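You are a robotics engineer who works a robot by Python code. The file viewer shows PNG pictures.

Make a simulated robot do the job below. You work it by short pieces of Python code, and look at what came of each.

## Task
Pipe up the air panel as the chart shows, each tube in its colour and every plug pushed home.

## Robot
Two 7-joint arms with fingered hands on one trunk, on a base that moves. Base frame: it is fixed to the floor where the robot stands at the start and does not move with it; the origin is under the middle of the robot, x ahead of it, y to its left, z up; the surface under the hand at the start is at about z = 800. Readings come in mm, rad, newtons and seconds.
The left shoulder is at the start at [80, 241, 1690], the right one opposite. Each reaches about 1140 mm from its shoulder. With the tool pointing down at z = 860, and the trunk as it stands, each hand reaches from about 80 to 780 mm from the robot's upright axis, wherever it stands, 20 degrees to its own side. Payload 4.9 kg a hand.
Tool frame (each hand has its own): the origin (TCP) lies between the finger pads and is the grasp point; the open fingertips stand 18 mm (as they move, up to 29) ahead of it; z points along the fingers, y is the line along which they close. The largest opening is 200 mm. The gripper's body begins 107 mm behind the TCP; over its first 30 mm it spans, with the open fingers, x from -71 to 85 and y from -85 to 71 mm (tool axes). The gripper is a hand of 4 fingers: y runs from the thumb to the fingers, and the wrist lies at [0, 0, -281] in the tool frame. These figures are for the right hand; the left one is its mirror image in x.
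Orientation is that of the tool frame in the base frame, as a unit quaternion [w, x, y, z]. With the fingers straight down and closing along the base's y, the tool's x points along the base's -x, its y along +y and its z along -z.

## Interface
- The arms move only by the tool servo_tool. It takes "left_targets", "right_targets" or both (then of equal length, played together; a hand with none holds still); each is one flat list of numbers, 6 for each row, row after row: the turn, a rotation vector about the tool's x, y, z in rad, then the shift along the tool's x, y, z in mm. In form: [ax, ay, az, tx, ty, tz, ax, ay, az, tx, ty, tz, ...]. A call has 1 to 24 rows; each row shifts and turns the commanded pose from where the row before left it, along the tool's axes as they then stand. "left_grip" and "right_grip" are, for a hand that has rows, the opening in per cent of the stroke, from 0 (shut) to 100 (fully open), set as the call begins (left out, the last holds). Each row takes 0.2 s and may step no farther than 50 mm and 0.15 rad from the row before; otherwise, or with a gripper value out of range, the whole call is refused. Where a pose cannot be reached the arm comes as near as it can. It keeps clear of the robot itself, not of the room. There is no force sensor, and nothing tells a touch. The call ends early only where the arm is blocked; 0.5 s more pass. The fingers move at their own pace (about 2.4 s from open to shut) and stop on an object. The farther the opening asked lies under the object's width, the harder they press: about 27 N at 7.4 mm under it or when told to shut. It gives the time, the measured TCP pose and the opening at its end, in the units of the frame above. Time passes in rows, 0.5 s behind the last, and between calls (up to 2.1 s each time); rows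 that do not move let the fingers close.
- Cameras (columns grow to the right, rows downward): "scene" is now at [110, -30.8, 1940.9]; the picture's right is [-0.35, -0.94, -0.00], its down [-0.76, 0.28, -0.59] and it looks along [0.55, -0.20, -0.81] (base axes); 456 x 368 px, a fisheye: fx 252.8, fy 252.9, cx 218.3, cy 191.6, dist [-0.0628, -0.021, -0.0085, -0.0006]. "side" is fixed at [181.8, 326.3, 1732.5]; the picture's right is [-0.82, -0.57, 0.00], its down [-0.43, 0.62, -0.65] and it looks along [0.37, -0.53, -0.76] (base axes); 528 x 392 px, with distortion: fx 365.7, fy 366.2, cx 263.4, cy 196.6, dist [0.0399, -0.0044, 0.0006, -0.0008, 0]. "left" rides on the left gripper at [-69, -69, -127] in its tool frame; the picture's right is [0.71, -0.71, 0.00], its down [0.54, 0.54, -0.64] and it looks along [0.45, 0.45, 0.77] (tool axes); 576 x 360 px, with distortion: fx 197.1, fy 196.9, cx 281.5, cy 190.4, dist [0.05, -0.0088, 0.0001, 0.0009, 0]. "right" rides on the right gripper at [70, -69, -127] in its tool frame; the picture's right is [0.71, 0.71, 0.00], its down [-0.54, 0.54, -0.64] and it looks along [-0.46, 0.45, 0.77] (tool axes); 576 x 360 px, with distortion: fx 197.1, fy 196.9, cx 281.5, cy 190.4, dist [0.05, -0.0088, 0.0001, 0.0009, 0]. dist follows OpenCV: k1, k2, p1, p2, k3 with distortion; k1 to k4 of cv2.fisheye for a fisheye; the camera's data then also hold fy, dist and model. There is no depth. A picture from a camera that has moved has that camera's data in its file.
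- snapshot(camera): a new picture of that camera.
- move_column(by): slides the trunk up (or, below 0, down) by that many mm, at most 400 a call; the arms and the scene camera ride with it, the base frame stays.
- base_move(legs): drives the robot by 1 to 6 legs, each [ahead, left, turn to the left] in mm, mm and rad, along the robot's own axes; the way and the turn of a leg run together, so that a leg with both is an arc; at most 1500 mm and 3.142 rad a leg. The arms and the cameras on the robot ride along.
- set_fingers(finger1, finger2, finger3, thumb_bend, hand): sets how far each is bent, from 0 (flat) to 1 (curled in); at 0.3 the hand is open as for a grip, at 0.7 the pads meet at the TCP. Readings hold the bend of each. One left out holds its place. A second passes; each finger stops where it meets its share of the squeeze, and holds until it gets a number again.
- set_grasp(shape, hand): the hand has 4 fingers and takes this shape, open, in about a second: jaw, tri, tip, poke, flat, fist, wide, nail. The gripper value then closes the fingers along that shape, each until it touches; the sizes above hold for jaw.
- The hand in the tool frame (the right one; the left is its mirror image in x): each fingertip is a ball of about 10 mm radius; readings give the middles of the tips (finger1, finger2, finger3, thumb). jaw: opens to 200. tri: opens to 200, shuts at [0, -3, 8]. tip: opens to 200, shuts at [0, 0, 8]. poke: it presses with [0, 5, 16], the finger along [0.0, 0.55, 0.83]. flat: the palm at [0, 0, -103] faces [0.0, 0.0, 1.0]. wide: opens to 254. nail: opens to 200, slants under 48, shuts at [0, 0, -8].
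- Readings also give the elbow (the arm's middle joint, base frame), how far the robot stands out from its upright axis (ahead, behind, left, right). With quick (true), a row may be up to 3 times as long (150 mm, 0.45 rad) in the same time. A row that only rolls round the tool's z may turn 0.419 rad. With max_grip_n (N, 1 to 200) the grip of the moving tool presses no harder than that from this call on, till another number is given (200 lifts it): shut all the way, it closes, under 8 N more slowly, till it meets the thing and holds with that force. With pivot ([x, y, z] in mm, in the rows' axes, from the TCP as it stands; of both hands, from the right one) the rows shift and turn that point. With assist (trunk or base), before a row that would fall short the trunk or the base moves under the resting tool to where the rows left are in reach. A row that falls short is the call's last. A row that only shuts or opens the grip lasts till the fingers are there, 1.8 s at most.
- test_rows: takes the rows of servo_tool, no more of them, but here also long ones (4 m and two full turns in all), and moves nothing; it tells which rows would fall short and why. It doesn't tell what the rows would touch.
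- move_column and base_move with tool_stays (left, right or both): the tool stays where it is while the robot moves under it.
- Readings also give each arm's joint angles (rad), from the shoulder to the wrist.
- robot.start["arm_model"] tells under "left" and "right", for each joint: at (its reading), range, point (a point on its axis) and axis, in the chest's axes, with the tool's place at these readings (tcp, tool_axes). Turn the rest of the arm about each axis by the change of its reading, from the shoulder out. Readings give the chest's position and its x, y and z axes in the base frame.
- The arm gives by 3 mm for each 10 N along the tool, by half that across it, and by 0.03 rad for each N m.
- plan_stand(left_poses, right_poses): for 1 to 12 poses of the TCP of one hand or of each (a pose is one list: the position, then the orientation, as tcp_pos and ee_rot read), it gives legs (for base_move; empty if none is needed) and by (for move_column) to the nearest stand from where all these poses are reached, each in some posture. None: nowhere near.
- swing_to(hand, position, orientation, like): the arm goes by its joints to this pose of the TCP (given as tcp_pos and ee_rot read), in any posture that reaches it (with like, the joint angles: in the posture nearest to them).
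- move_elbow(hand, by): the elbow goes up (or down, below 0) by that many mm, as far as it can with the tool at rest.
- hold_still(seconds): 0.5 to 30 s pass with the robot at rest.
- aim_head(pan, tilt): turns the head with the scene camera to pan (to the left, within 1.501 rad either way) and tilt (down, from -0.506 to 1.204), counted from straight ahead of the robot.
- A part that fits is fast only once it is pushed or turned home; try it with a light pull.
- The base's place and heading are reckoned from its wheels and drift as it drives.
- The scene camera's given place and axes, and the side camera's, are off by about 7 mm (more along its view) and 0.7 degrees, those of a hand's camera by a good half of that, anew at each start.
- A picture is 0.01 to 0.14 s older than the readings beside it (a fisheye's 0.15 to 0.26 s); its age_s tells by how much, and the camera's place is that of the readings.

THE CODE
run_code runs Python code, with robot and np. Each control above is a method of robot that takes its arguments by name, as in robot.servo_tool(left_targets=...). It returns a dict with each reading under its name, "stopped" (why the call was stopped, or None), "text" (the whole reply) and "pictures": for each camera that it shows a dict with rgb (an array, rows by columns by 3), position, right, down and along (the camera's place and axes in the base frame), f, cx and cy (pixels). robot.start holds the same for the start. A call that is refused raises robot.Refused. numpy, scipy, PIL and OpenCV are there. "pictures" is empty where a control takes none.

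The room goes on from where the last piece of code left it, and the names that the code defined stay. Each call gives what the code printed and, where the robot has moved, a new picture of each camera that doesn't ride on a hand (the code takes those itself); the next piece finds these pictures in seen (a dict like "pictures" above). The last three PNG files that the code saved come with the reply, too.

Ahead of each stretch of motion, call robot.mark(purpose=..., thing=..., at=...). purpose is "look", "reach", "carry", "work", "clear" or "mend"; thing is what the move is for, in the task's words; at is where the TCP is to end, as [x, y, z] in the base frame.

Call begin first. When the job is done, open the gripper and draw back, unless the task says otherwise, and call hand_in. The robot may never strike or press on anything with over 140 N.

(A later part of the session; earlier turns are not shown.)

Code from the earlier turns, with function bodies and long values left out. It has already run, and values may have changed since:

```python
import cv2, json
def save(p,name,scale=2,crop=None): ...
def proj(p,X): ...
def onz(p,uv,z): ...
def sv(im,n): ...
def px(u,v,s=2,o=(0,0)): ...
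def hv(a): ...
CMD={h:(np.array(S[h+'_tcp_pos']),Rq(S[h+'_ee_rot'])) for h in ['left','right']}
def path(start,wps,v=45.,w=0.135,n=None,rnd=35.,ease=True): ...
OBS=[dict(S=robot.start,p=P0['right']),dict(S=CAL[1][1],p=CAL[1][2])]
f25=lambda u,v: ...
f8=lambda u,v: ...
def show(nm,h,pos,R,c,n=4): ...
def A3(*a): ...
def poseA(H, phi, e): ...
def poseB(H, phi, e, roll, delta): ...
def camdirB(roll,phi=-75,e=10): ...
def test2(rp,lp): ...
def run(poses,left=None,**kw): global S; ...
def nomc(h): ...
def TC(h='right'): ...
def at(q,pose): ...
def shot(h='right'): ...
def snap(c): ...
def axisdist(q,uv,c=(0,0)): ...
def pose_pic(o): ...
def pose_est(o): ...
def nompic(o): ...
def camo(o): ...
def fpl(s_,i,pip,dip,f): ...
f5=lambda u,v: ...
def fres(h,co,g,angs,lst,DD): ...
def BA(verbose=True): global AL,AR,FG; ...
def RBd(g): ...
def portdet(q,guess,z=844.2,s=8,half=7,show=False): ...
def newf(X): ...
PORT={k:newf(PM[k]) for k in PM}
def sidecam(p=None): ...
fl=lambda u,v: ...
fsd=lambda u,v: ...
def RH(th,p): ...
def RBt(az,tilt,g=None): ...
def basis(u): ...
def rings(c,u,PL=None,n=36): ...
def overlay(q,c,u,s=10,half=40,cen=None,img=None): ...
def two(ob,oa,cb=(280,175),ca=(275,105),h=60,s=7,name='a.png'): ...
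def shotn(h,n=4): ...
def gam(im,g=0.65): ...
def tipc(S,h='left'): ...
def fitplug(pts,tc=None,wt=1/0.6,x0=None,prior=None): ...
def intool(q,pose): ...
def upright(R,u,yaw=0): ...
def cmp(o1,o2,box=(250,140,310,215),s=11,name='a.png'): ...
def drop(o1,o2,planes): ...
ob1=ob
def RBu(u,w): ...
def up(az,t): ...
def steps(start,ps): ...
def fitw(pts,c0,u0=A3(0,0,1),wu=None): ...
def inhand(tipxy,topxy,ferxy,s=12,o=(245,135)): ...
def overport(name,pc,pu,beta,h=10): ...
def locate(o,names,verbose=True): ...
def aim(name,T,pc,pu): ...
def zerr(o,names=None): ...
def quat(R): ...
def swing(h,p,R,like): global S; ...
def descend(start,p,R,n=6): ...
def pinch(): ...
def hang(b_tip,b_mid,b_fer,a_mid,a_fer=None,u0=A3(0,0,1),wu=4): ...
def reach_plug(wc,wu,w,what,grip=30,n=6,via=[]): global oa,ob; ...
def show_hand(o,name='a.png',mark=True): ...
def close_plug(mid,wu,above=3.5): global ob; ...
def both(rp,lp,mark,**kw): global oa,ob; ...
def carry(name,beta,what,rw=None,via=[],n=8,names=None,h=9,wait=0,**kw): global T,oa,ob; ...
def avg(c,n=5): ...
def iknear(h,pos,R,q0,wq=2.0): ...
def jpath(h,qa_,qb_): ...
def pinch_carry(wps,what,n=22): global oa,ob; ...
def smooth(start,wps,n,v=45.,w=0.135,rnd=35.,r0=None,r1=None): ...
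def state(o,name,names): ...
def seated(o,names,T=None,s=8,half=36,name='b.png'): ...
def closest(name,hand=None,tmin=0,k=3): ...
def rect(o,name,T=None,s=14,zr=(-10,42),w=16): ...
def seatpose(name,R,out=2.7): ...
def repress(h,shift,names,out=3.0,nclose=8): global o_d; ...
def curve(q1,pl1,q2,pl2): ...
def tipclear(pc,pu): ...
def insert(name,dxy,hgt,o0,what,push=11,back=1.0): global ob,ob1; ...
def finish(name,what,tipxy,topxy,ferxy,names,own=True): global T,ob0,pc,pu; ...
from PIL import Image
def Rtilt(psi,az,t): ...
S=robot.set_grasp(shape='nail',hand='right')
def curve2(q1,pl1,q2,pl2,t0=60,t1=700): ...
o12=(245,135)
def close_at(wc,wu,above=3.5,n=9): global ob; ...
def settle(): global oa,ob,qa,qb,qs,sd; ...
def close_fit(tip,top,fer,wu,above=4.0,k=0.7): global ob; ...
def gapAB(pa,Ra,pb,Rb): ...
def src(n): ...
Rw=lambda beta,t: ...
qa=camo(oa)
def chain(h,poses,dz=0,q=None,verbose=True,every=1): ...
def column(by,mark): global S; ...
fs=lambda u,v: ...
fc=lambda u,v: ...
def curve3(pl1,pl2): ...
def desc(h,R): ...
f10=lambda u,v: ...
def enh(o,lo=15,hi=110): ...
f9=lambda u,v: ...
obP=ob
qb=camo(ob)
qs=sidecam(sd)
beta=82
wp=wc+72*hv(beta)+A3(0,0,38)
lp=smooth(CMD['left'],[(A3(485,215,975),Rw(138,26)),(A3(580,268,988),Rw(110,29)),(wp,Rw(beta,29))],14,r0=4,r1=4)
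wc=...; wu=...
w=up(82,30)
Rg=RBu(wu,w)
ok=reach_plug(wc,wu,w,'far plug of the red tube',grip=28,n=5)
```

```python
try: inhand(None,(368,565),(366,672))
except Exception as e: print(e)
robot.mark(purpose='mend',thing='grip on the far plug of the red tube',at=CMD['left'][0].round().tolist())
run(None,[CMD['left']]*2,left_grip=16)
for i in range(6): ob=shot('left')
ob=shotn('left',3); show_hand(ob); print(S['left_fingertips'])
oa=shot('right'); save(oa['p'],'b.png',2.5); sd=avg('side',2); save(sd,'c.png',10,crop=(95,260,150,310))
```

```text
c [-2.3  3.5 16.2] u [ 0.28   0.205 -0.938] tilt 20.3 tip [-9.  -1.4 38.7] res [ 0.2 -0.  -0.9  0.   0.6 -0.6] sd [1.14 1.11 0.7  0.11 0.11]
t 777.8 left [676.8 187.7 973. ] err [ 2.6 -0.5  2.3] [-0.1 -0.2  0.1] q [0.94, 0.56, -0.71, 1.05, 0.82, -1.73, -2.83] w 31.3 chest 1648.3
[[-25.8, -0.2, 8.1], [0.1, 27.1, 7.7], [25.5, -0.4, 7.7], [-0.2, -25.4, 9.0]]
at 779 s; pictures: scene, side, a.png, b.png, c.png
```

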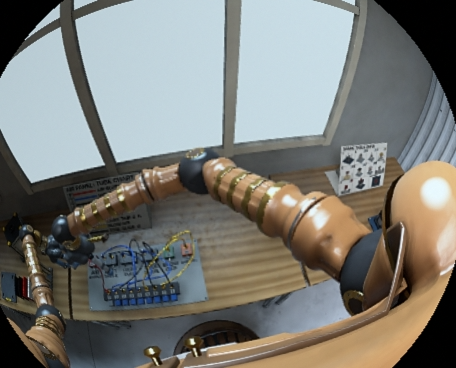

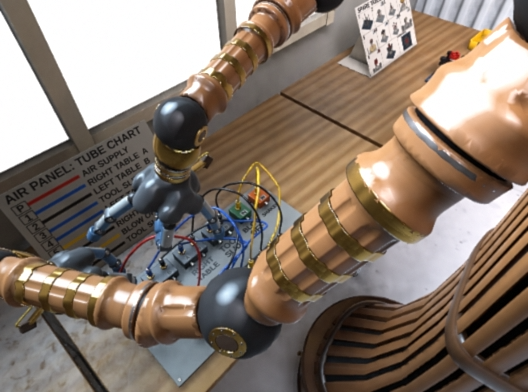

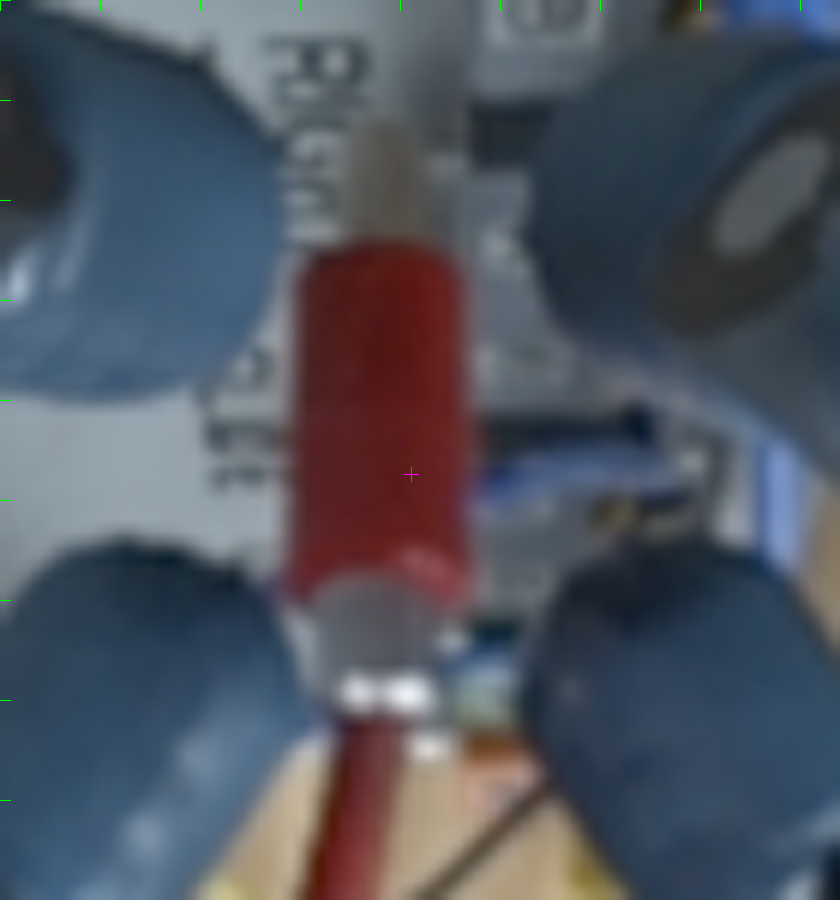

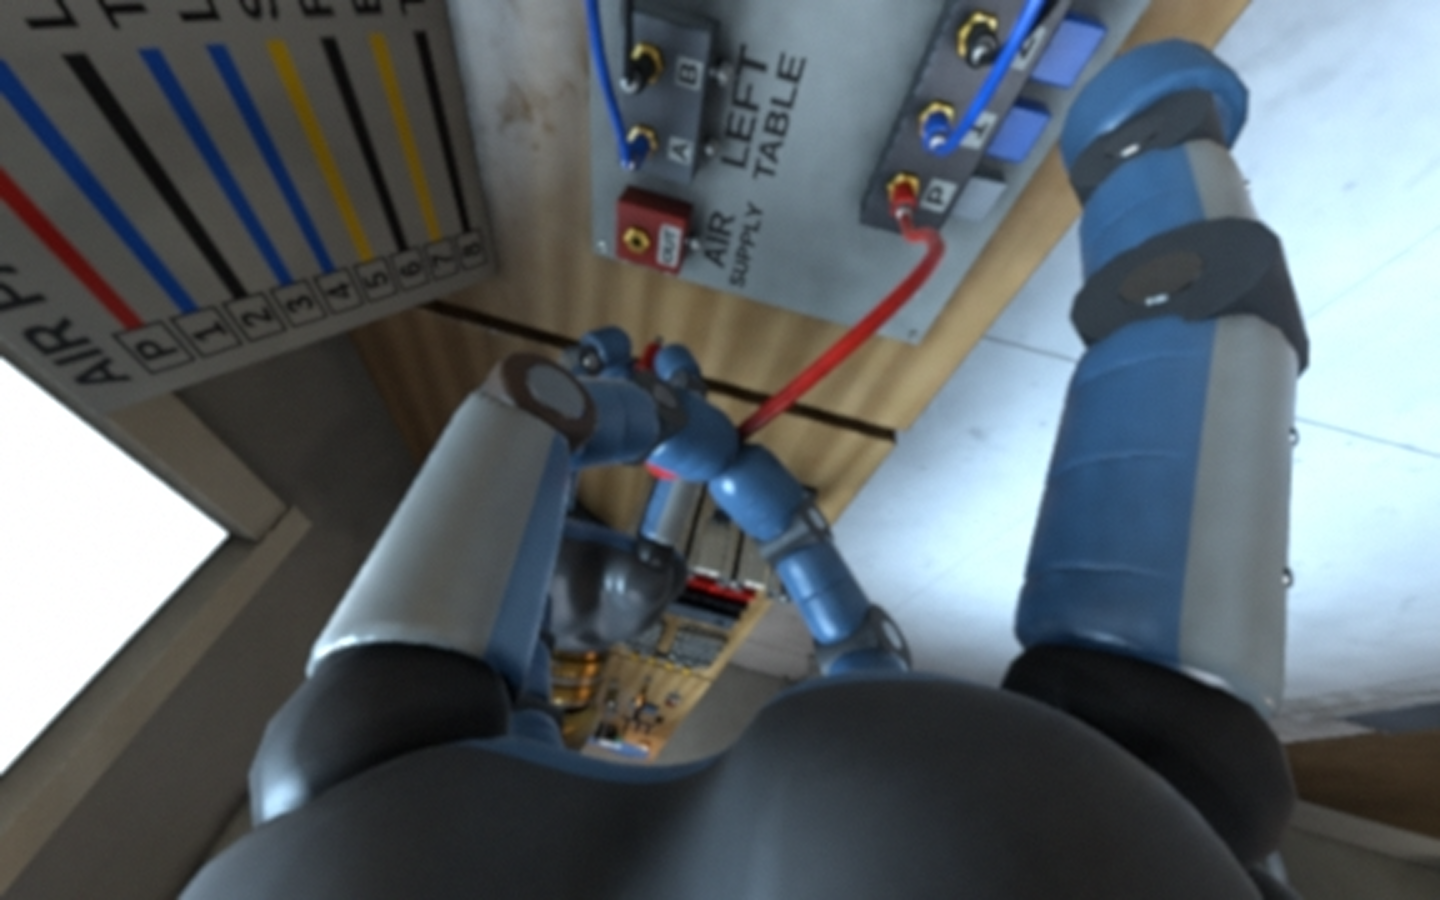

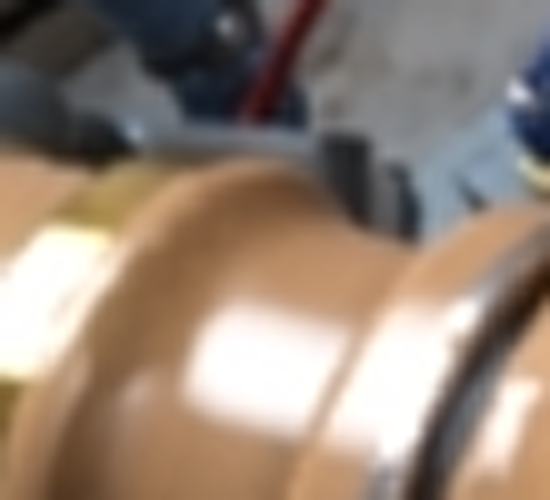

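```python
t0,R0=CMD['left']; d=A3(-1.3,2.6,1.8)
robot.mark(purpose='reach',thing='far plug of the red tube',at=(t0+R0@d).round().tolist())
run(None,[(t0+R0@d,R0)])
o_=shotn('left',2); show_hand(o_,'b.png')
run(None,[CMD['left']]*6,left_grip=0,max_grip_n=200); print(S['left_fingertips'])
ob=shotn('left',6); show_hand(ob,mark=False)
```

```text
t 779.3 left [674.2 187.3 972.2] err [3.  0.4 2.6] [-0.1 -0.2  0.1] q [0.95, 0.55, -0.71, 1.07, 0.82, -1.74, -2.83] w 30.7 chest 1648.3
t 781.3 left [674.1 187.  971.9] err [2.9 0.1 2.3] [ 0.  -0.2  0.1] q [0.94, 0.55, -0.71, 1.07, 0.82, -1.74, -2.83] w 9.7 chest 1648.3
[[-13.7, 0.2, 6.9], [-0.5, 14.2, 7.5], [13.8, 0.6, 6.4], [0.6, -12.1, 6.6]]
at 781 s; pictures: scene, side, b.png, a.png
```

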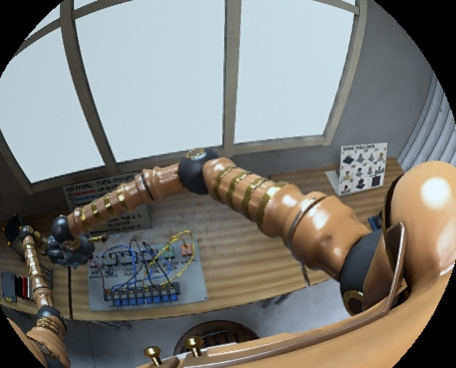

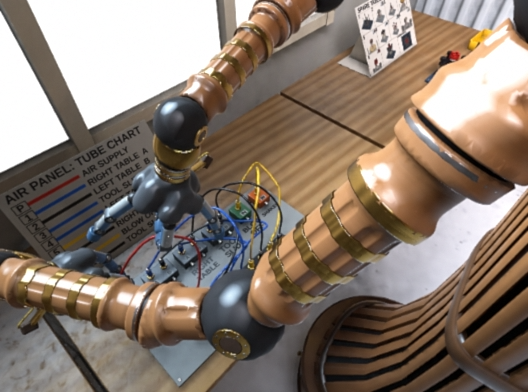

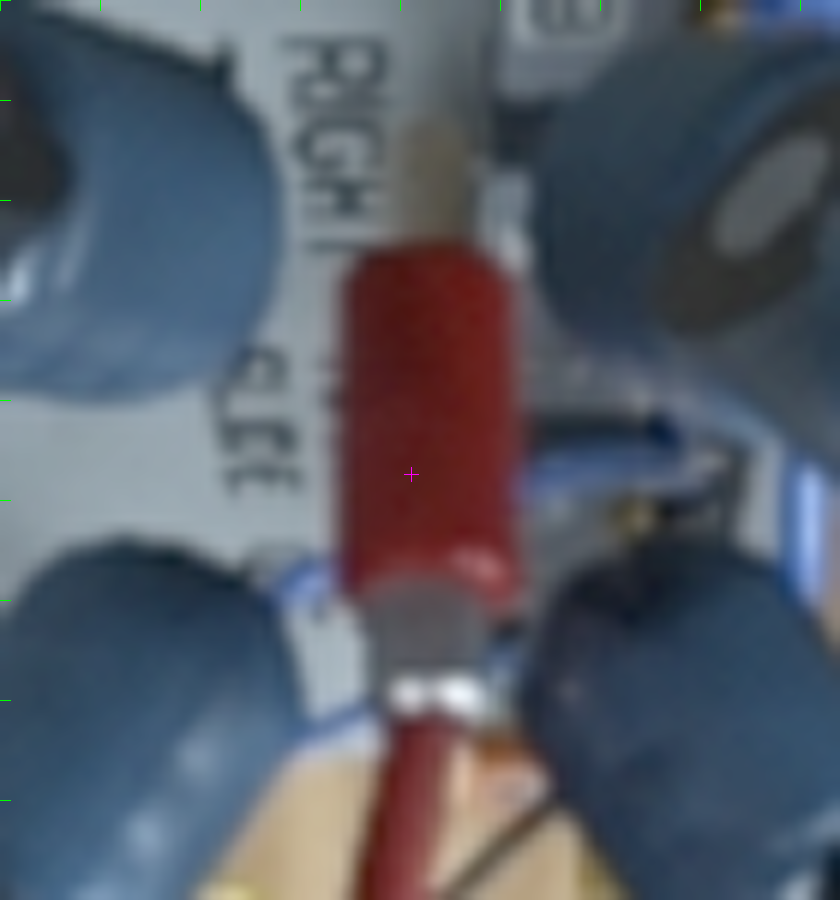

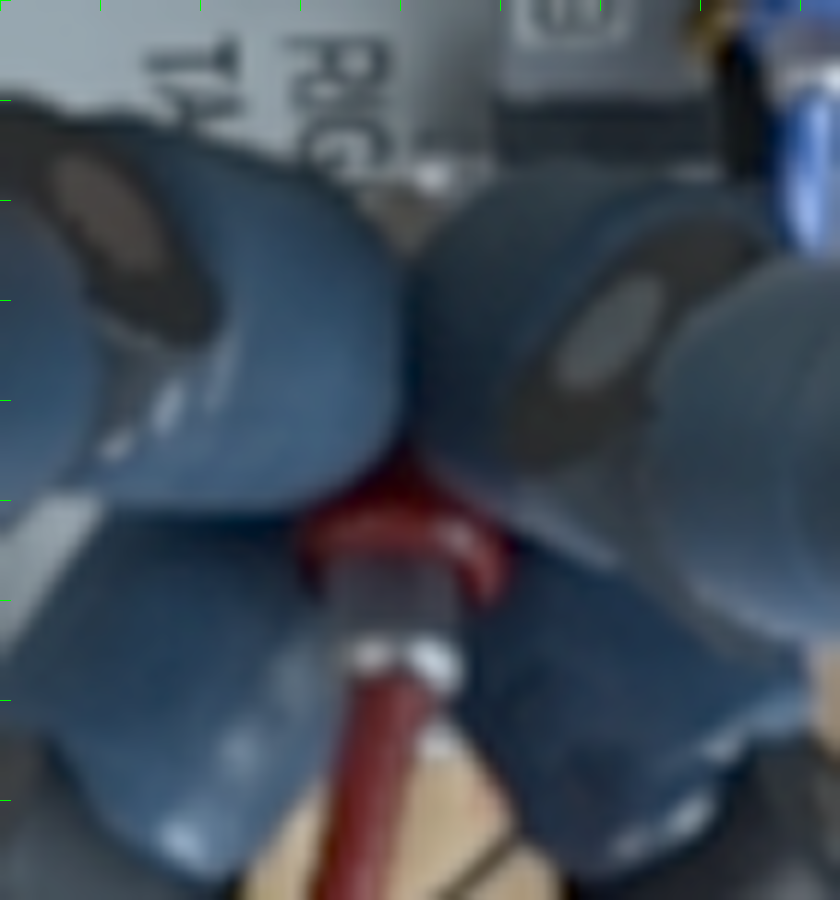

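```python
pc,pu=inhand((408,228),(402,572),(397,683)); tipclear(pc,pu)
ta,Ra=CMD['right']
rw=smooth(CMD['right'],[(ta+A3(0,0,65),Ra),(A3(595,-200,1185),RH(205,-18)),(A3(520,-500,1140),RH(180,-8))],21,r0=4,r1=6)
ok=carry('SUP',84,'red tube plug to AIR SUPPLY',rw=rw,via=[(PORT['SUP']+A3(-8,4,92),None)],n=11,names=['SUP'],wait=6,h=8,right_grip=8,max_grip_n=200)
```

```text
c [-0.7  0.1 11.7] u [ 0.158  0.165 -0.974] tilt 13.2 tip [-4.4 -3.8 35. ] res [ 0.1 -0.6  0.  -0.1 -0.3  1.   0.1 -0.1] sd [0.33 0.34 0.67 0.01 0.01]
tips above body end [15.6 19.4 20.5 16.1] radius [13.6 13.2 13.4 12.9] gap to nut [ 6.3  9.9 11.1  6.6]
R (np.float64(41.4), np.float64(0.062))
L (np.float64(14.4), np.float64(0.044))
t 786.5 right [ 519.2 -499.1 1140.3] err [-0.8  0.9  0.3] [-0.3 -0.3 -0. ] q [1.18, 1.26, -2.09, 2.34, 0.84, -1.41, -0.26] w 15.8 chest 1650.1
t 786.5 left [721.  166.6 891.4] err [ 4.1 -0.4  1.7] [ 0.1 -0.2  0. ] q [0.8, 0.57, -0.81, 0.94, 0.63, -1.44, -2.67] w 9.7 chest 1650.1
[[-13.7, 0.2, 6.9], [-0.5, 14.2, 7.5], [13.8, 0.6, 6.4], [0.6, -12.1, 6.6]]
SUP [1.8 1. ] 57; 
corr [-1.41 -0.43  0.53 -0.05  0.15 -0.  ] true-cmd [2.56 0.31 1.75] res [-0.6  0.3]
at 787 s; pictures: scene, side, a.png, b.png, c.png
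```

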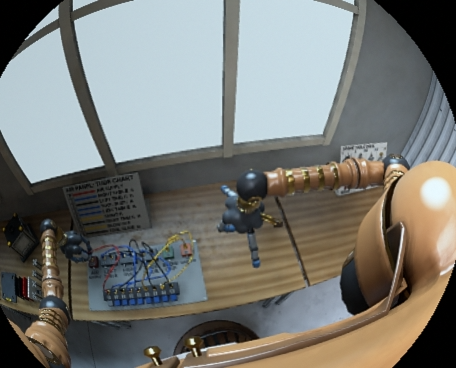

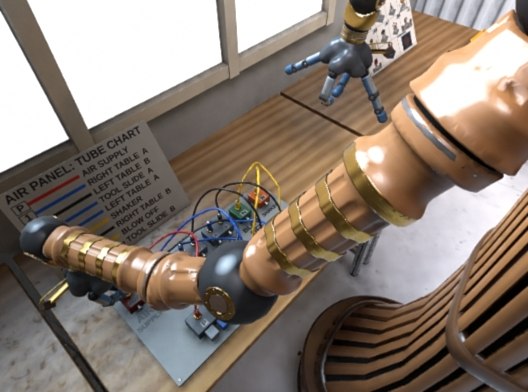

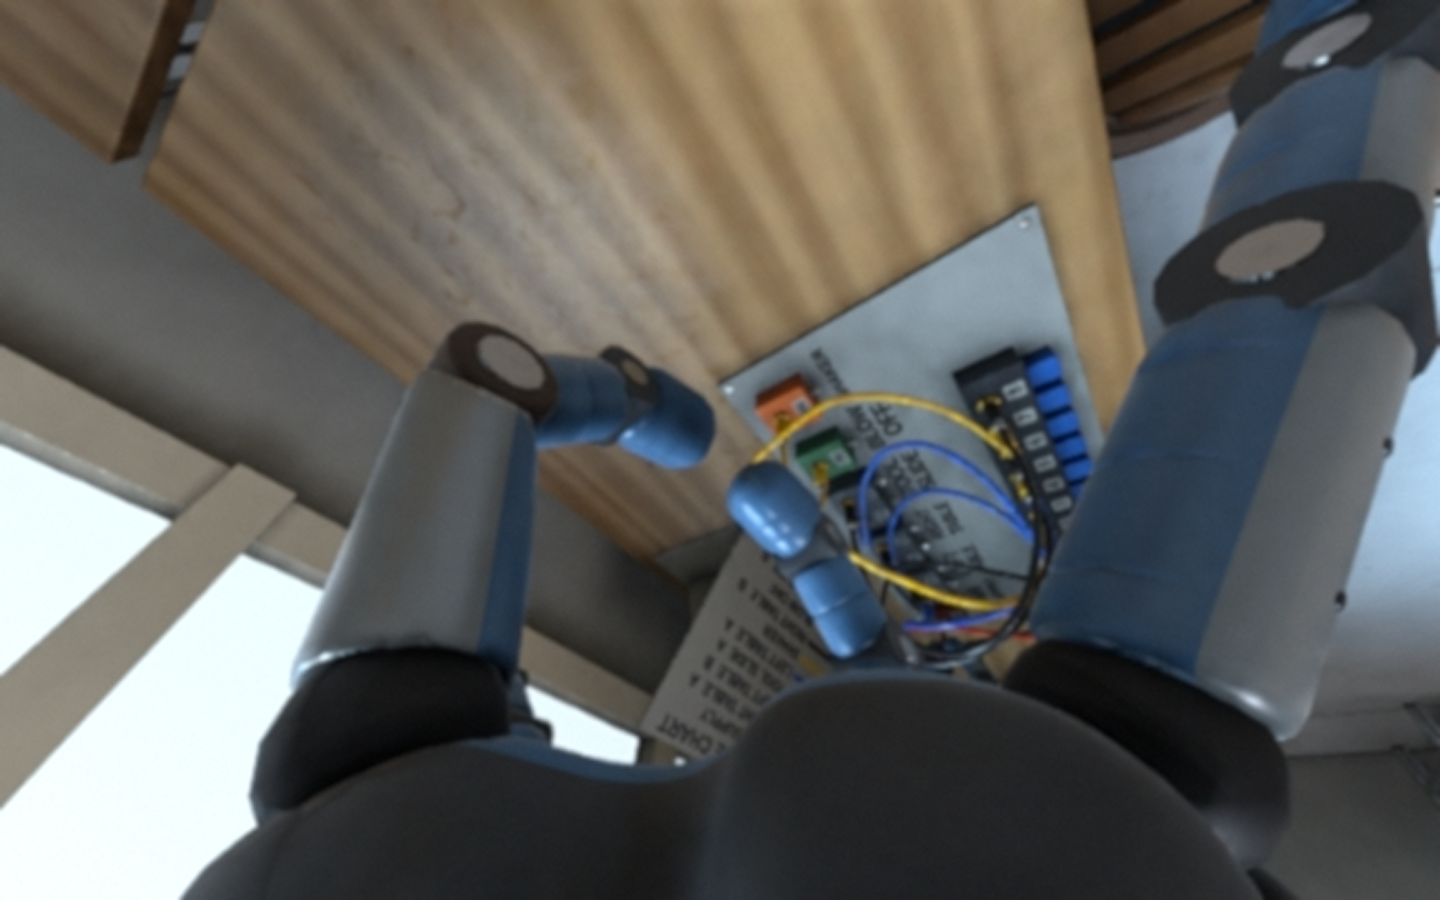

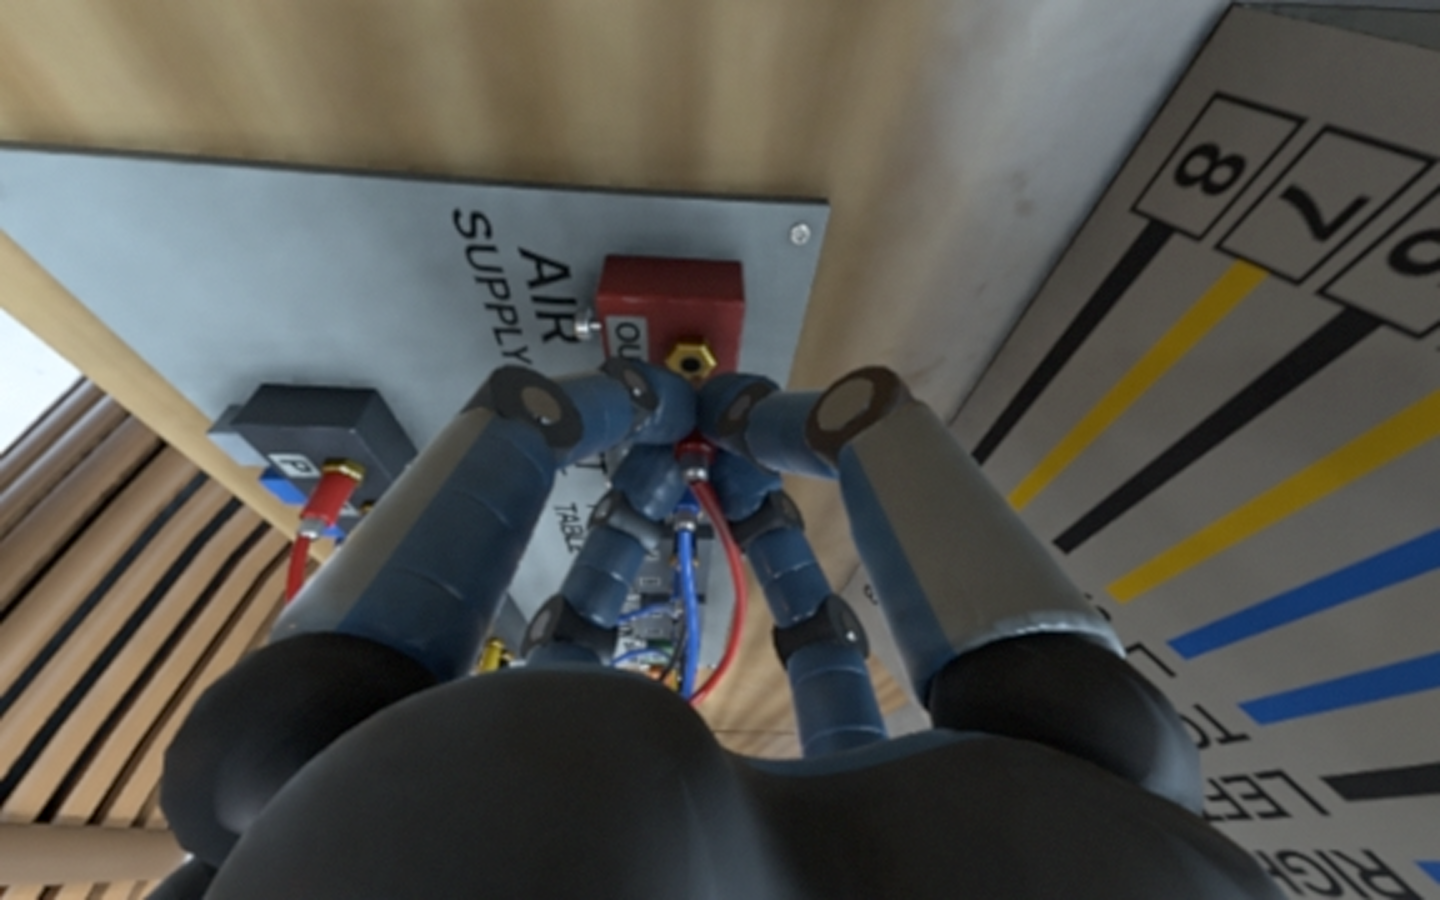

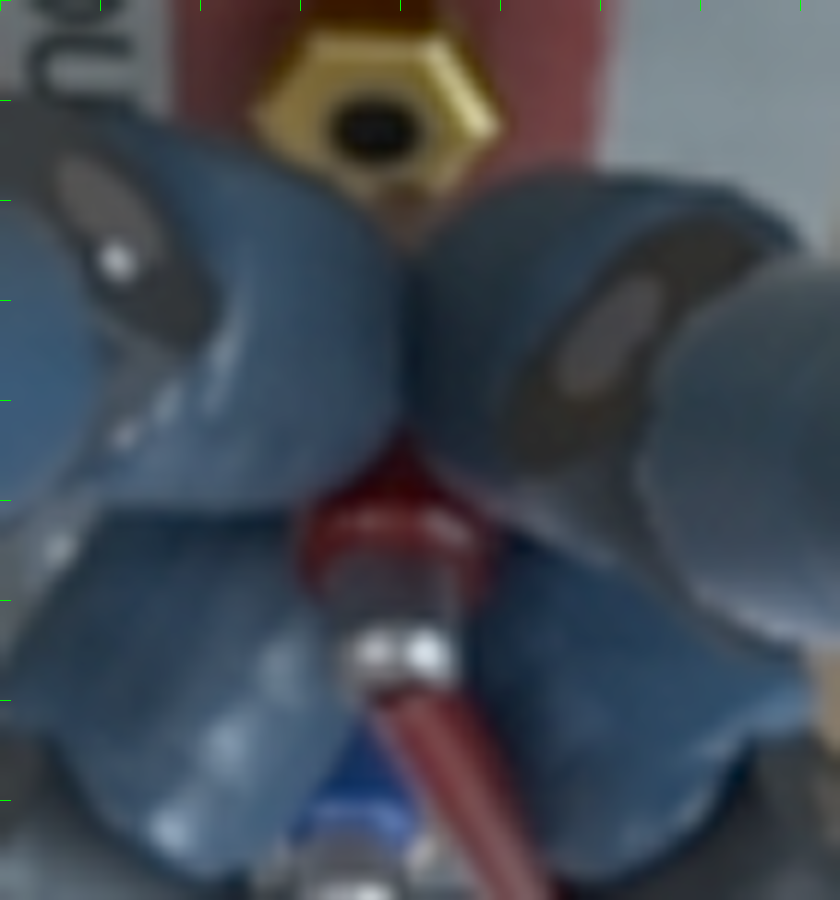

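```python
T=locate(ob,['SUP']); q=at(TC('left'),T); hp=(proj(q,PORT['SUP'])-[245,135]+.5)*12; print('hole px',hp.round(),'seen ~ (376,131)')
pc,pu=inhand((410,226),(396,570),(398,680)); dxy,hgt=aim('SUP',T,pc,pu); ob0=ob
X=onz(q,px(376,131,12,o12),844.2); print('hole by hand',(X-PORT['SUP']).round(1)); dxy=dxy+0.7*(X-PORT['SUP'])*[1,1,0]; print(dxy,hgt)
ok=insert('SUP',dxy,hgt,ob0,'red tube plug into AIR SUPPLY')
if not ok: ob=shotn('left',4)
Image.fromarray(np.hstack([cv2.resize(gam(o['p']['rgb'][135:210,250:310]),None,fx=9,fy=9,interpolation=cv2.INTER_CUBIC) for o in (ob0,ob1,ob)])).save('a.png')
save(dict(rgb=gam(ob['p']['rgb'],.8)),'b.png',2.5)
```

```text
SUP [1.8 1. ] 57; 
corr [-1.41 -0.43  0.53 -0.05  0.15 -0.  ] true-cmd [2.56 0.31 1.75] res [-0.6  0.3]
hole px [379. 128.] seen ~ (376,131)
c [-0.7  0.1 11.9] u [ 0.154  0.169 -0.973] tilt 13.2 tip [-4.4 -4.  35.3] res [-0.4 -0.6 -0.1 -0.1  0.5  0.9  0.1 -0.1] sd [0.33 0.34 0.67 0.01 0.01]
tip off [ 2.8  0.4 12.5] axis [-0.008 -0.002  1.   ] body end above port 22.5
hole by hand [-0.3 -0.4 -0. ]
[-2.93794737 -0.65671978  0.        ] 22.513595000960663
t 788.0 left [716.9 167.  877.6] err [2.9 0.6 4.4] [ 0.1 -0.3  0.2] q [0.79, 0.57, -0.81, 0.89, 0.64, -1.4, -2.68] w 9.6 chest 1650.1
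entry lag [-0.3  0.9  2.2]
t 789.9 left [718.6 167.  869.3] err [4.6 0.6 3.1] [ 0.1 -0.2  0.1] q [0.78, 0.58, -0.8, 0.86, 0.64, -1.38, -2.69] w 10.0 chest 1649.8
rest lag [-0.1  0.8  1. ] [[-13.1, 0.1, 7.4], [0.6, 15.3, 7.7], [12.8, -0.4, 7.7], [0.6, -12.1, 6.6]]
at 790 s; pictures: scene, side, a.png, b.png
```

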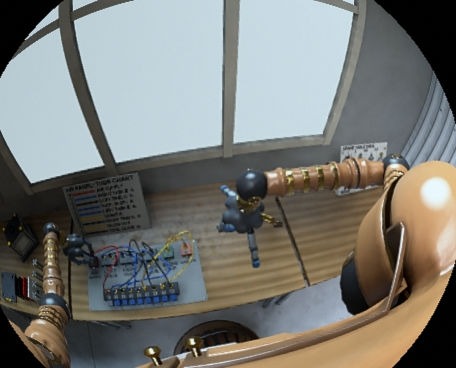

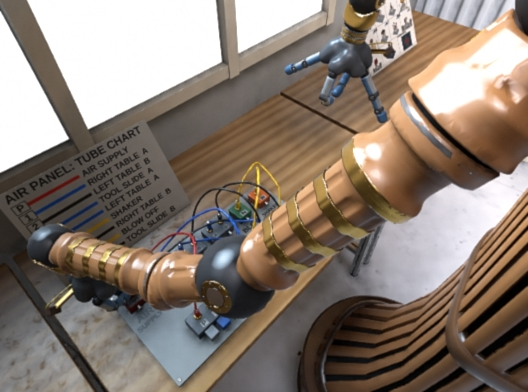

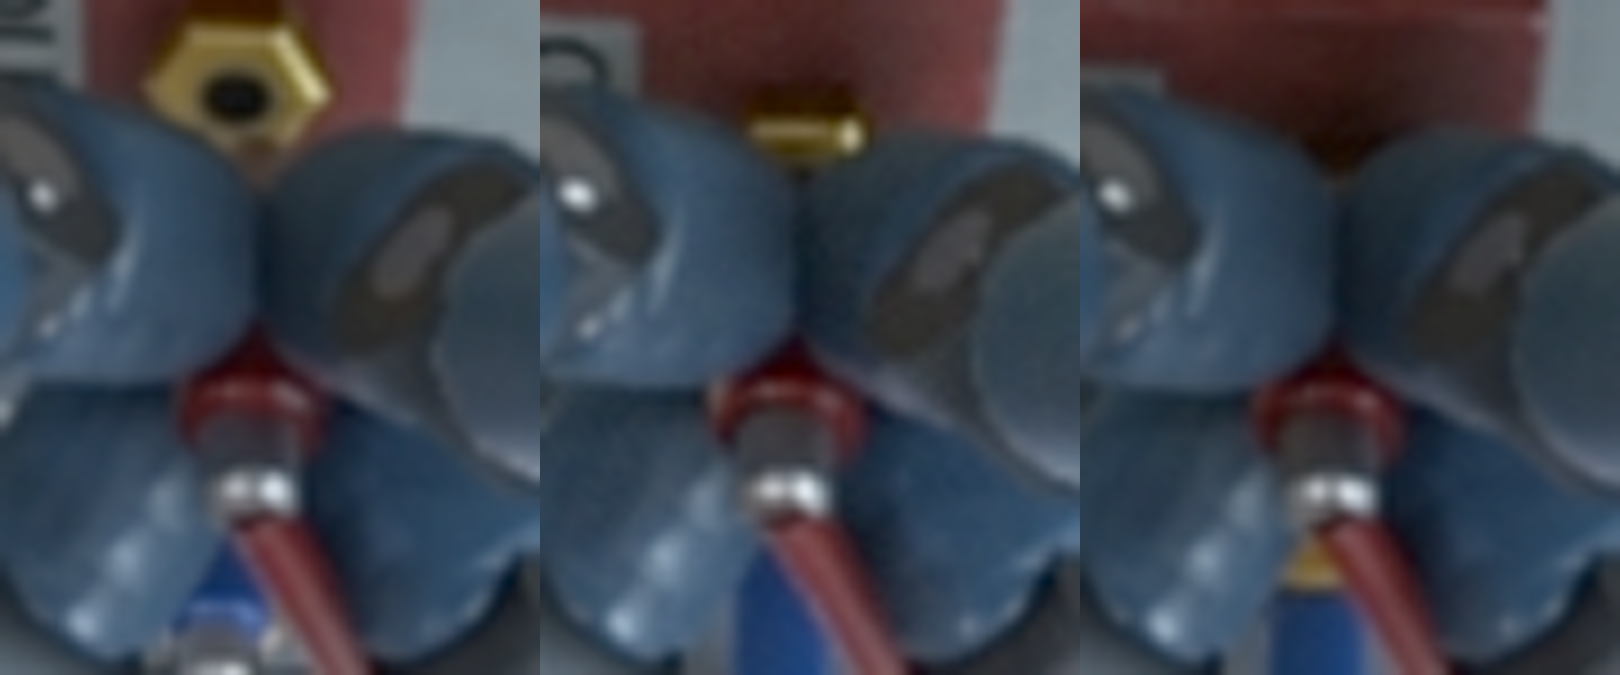

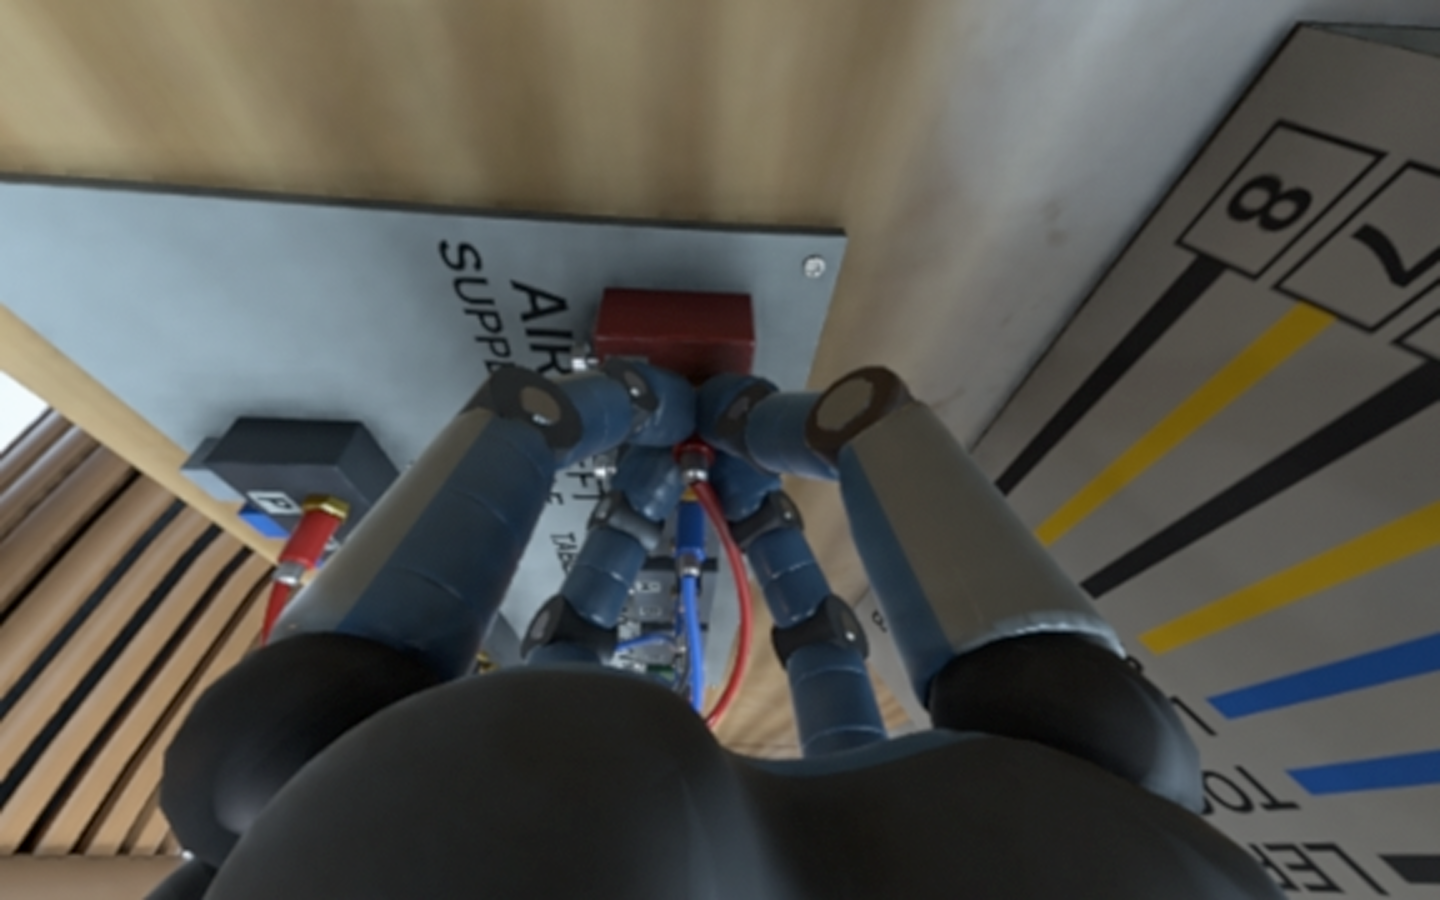

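```python
obS=ob
t0,R0=CMD['left']
lp=[(t0,R0)]*2+path((t0,R0),[(t0+A3(0,3,30),R0),(PORT['SUP']+A3(-14,72,92),Rw(93,21))],n=6,rnd=12)
ok=both(None,lp,('clear','red tube plug in AIR SUPPLY',lp[-1][0]),left_grip=28)
ob=shotn('left',8); save(dict(rgb=gam(ob['p']['rgb'],.8)),'b.png',2.5)
sv(np.hstack([rect(ob,n_,None,9,(-16,50),15) for n_ in ['SUP','LA','LB']]+[rect(obS,n_,None,9,(-16,50),15) for n_ in ['P','LA']]),'a.png')
```

```text
L (np.float64(21.9), np.float64(0.058))
t 793.0 left [704.6 239.  938.7] err [2.5 2.2 2.5] [-0.  -0.2  0.2] q [0.91, 0.6, -0.7, 0.94, 0.73, -1.54, -2.7] w 56.2 chest 1650.1
at 793 s; pictures: scene, side, b.png, a.png
```

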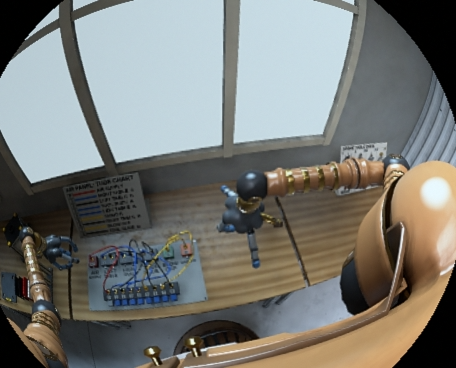

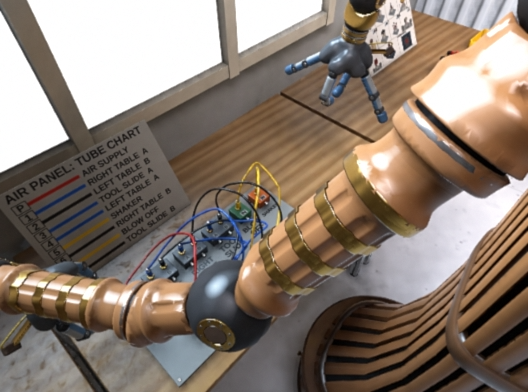

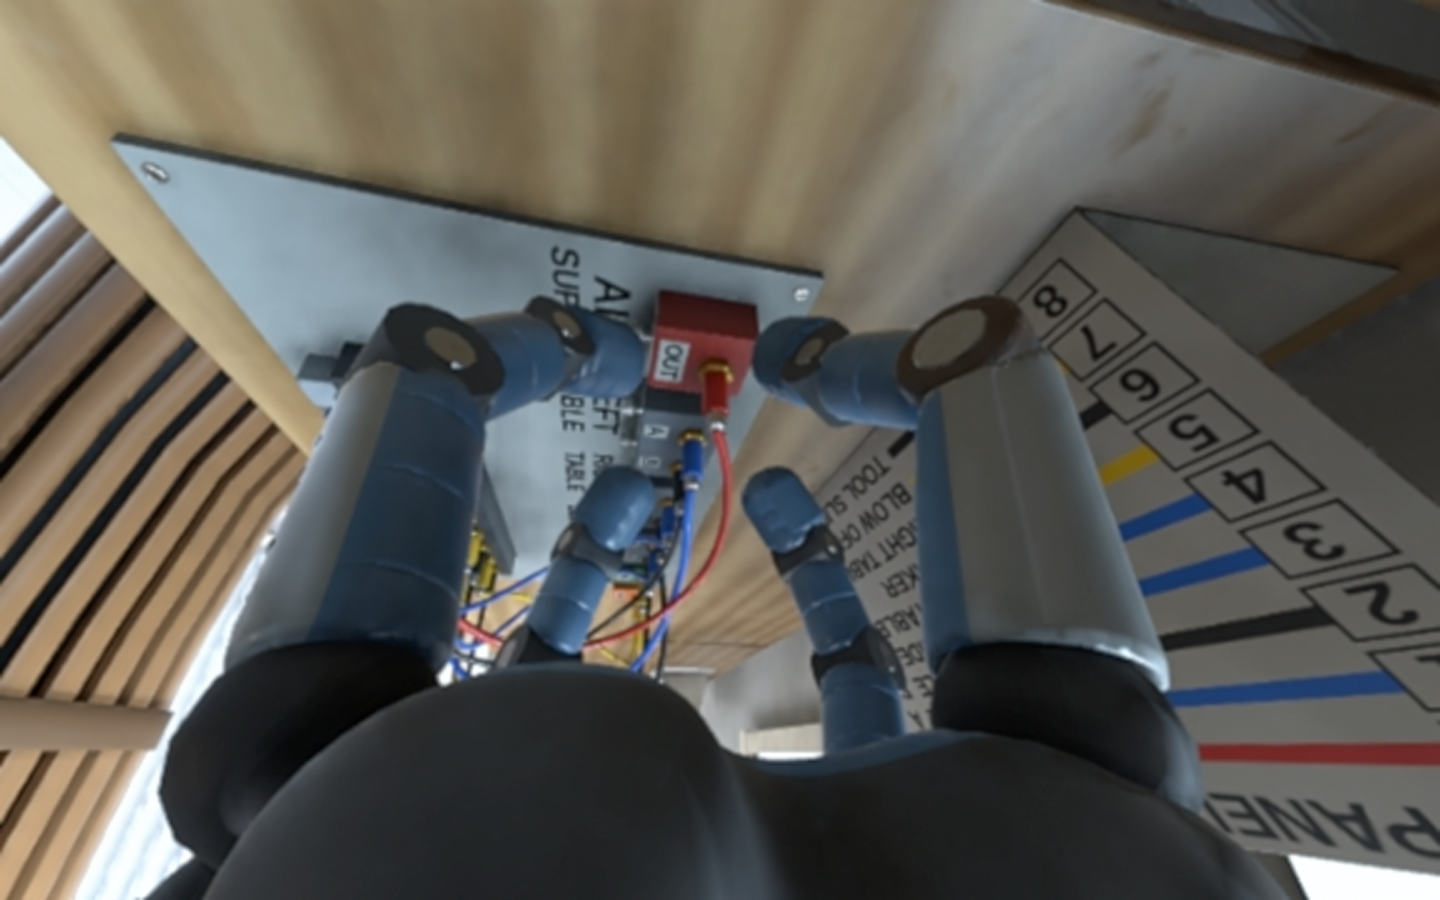

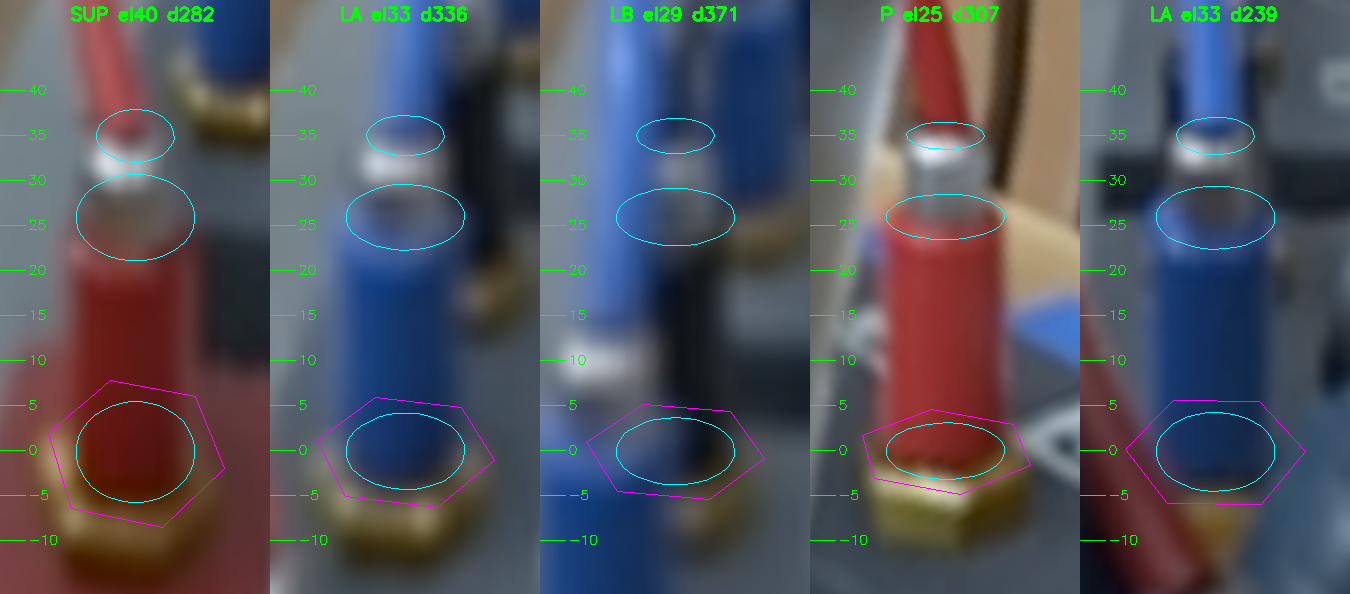

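```python
def getobs(h,t):
    c=[o for o in OBS if o['h']==h and abs(o['S']['time']-t)<0.7]; return c[-1]
print(sorted(set((o['h'][0],o['S']['time']) for o in OBS if o['S']['time']>615),key=lambda x:x[1]))
o769=getobs('left',768.5); o704=getobs('left',704.2); o735=getobs('left',735.6); o746=getobs('left',746.7); o766=obP; o762=getobs('left',762.6)
r617=getobs('right',621.8); r638=getobs('right',638.6); r630=getobs('right',630.8)
R_=lambda o,n: rect(o,n,None,7,(-14,46),14)
sv(np.hstack([R_(o769,'8'),R_(o769,'7'),R_(o769,'6'),R_(o766,'5'),R_(o766,'4'),R_(o766,'3'),R_(getobs('left',723.6),'1'),R_(getobs('left',718),'2') if False else R_(getobs('left',618.6),'2')]),'a.png')
sv(np.hstack([R_(r617,'SH'),R_(r638,'BO'),R_(r617,'TB'),R_(r617,'TA'),R_(r617,'RB'),R_(r617,'RA'),R_(o746,'RB'),R_(o746,'RA')]),'b.png')
sv(np.hstack([R_(o766,'SH'),R_(o766,'BO'),R_(o762,'SH'),R_(o762,'BO'),R_(o704,'8'),R_(o704,'7'),R_(o704,'1')]),'c.png')
```

```text
[('l', 617.4), ('r', 617.4), ('l', 618.6), ('r', 618.6), ('l', 620.0), ('l', 621.8), ('r', 621.8), ('l', 625.3), ('r', 625.3), ('l', 626.6), ('r', 626.6), ('r', 630.8), ('l', 635.1), ('r', 635.1), ('l', 638.6), ('r', 638.6), ('r', 644.0), ('l', 652.2), ('r', 652.2), ('r', 663.7), ('l', 663.7), ('r', 672.7), ('l', 672.7), ('l', 675.7), ('l', 679.1), ('l', 686.8), ('l', 692.5), ('r', 692.5), ('l', 698.4), ('r', 698.4), ('l', 700.8), ('l', 702.0), ('l', 704.2), ('r', 704.2), ('l', 706.9), ('r', 706.9), ('l', 713.4), ('r', 713.4), ('l', 715.0), ('r', 715.0), ('l', 717.2), ('l', 722.3), ('r', 722.3), ('l', 723.6), ('l', 725.4), ('r', 725.4), ('l', 727.6), ('r', 727.6), ('r', 730.9), ('r', 735.6), ('l', 735.6), ('l', 746.7), ('r', 746.7), ('l', 754.0), ('r', 754.0), ('l', 756.5), ('l', 762.6), ('r', 762.6), ('l', 764.3), ('l', 766.1), ('r', 768.5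), ('l', 768.5), ('l', 772.7), ('r', 772.7), ('l', 774.1), ('r', 774.1), ('l', 776.3), ('l', 777.8), ('r', 777.8), ('l', 779.3), ('l', 781.3), ('l', 786.5), ('r', 786.5), ('l', 788.0), ('l', 789.9), ('l', 793.0), ('r', 793.0)]
at 793 s; pictures: a.png, b.png, c.png
```

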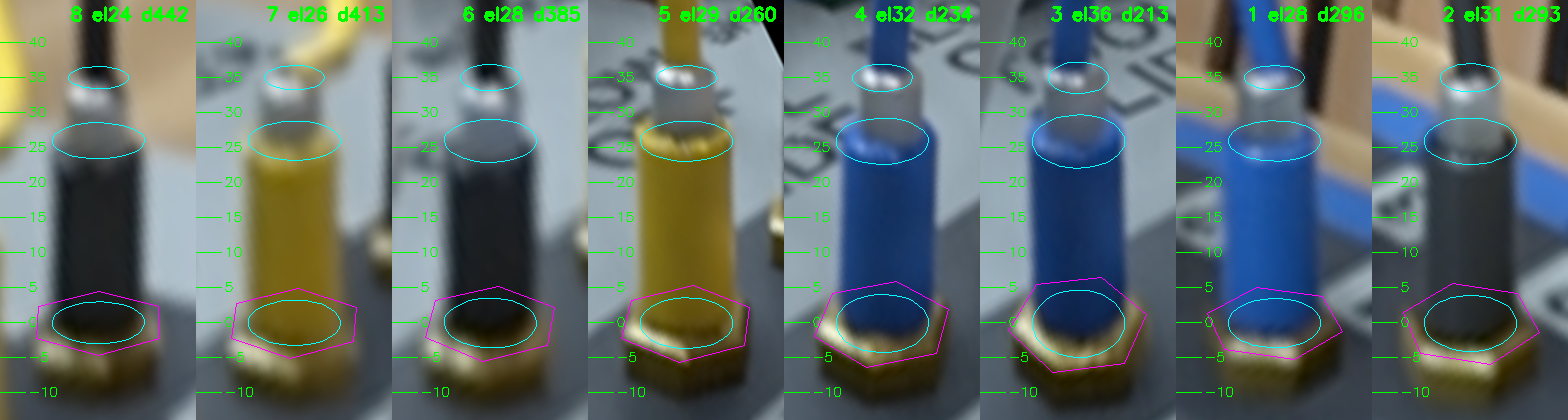

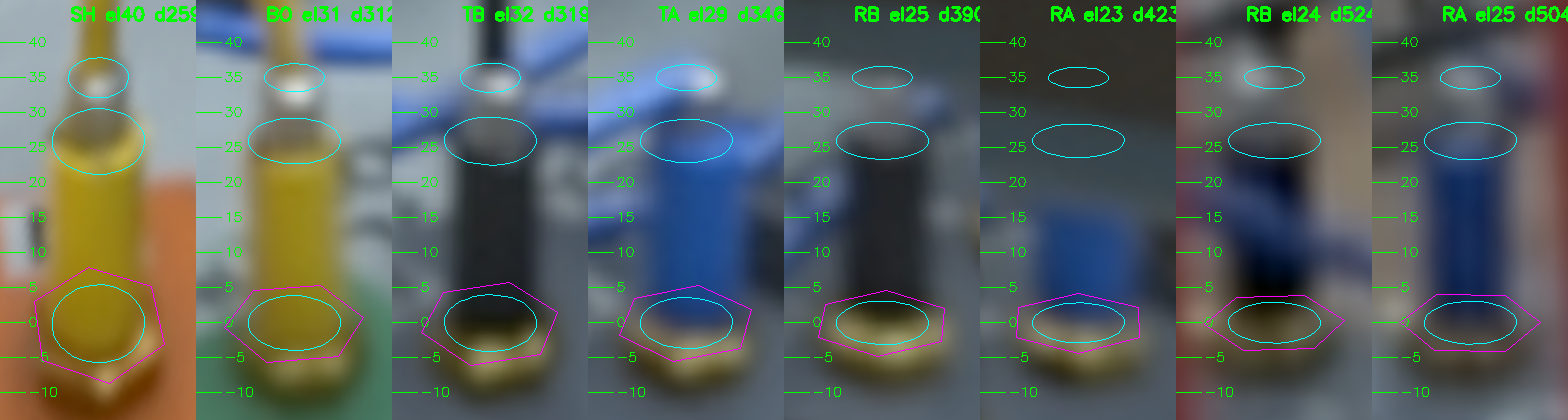

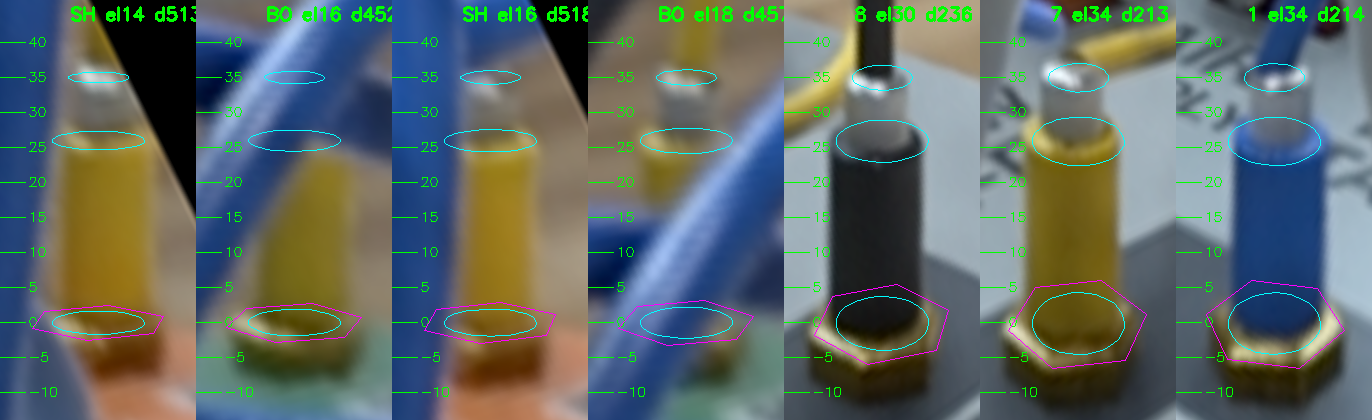

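```python
lp=smooth(CMD['left'],[(A3(660,290,1020),Rw(105,20)),(A3(450,330,1120),Rw(135,12))],13,r0=4,r1=5)
rp=smooth(CMD['right'],[(A3(490,-540,1130),RH(180,-5))],13)
ok=both(rp,lp,('clear','air panel',lp[-1][0]),left_grip=70,right_grip=70)
sd=avg('side',8); save(sd,'a.png',5,crop=(90,150,340,395)); sc=avg('scene',8); save(sc,'b.png',8,crop=(55,165,220,320)); save(sd,'c.png',6,crop=(0,110,200,300))
print(S['left_gripper_width'],S['right_gripper_width'])
```

```text
R (np.float64(7.8), np.float64(0.008))
L (np.float64(40.4), np.float64(0.093))
t 799.0 right [ 489.1 -538.  1130.4] err [-0.9  2.   0.4] [-0. -0.  0.] q [1.28, 1.31, -2.15, 2.35, 0.88, -1.34, -0.34] w 140.3 chest 1653.1
t 799.0 left [ 451.7  329.9 1121.3] err [ 1.7 -0.1  1.3] [-0.  -0.3 -0.1] q [1.79, 1.57, -2.19, 1.97, 1.44, -0.82, -1.4] w 139.9 chest 1653.1
139.9 140.3
at 799 s; pictures: scene, side, a.png, b.png, c.png
```

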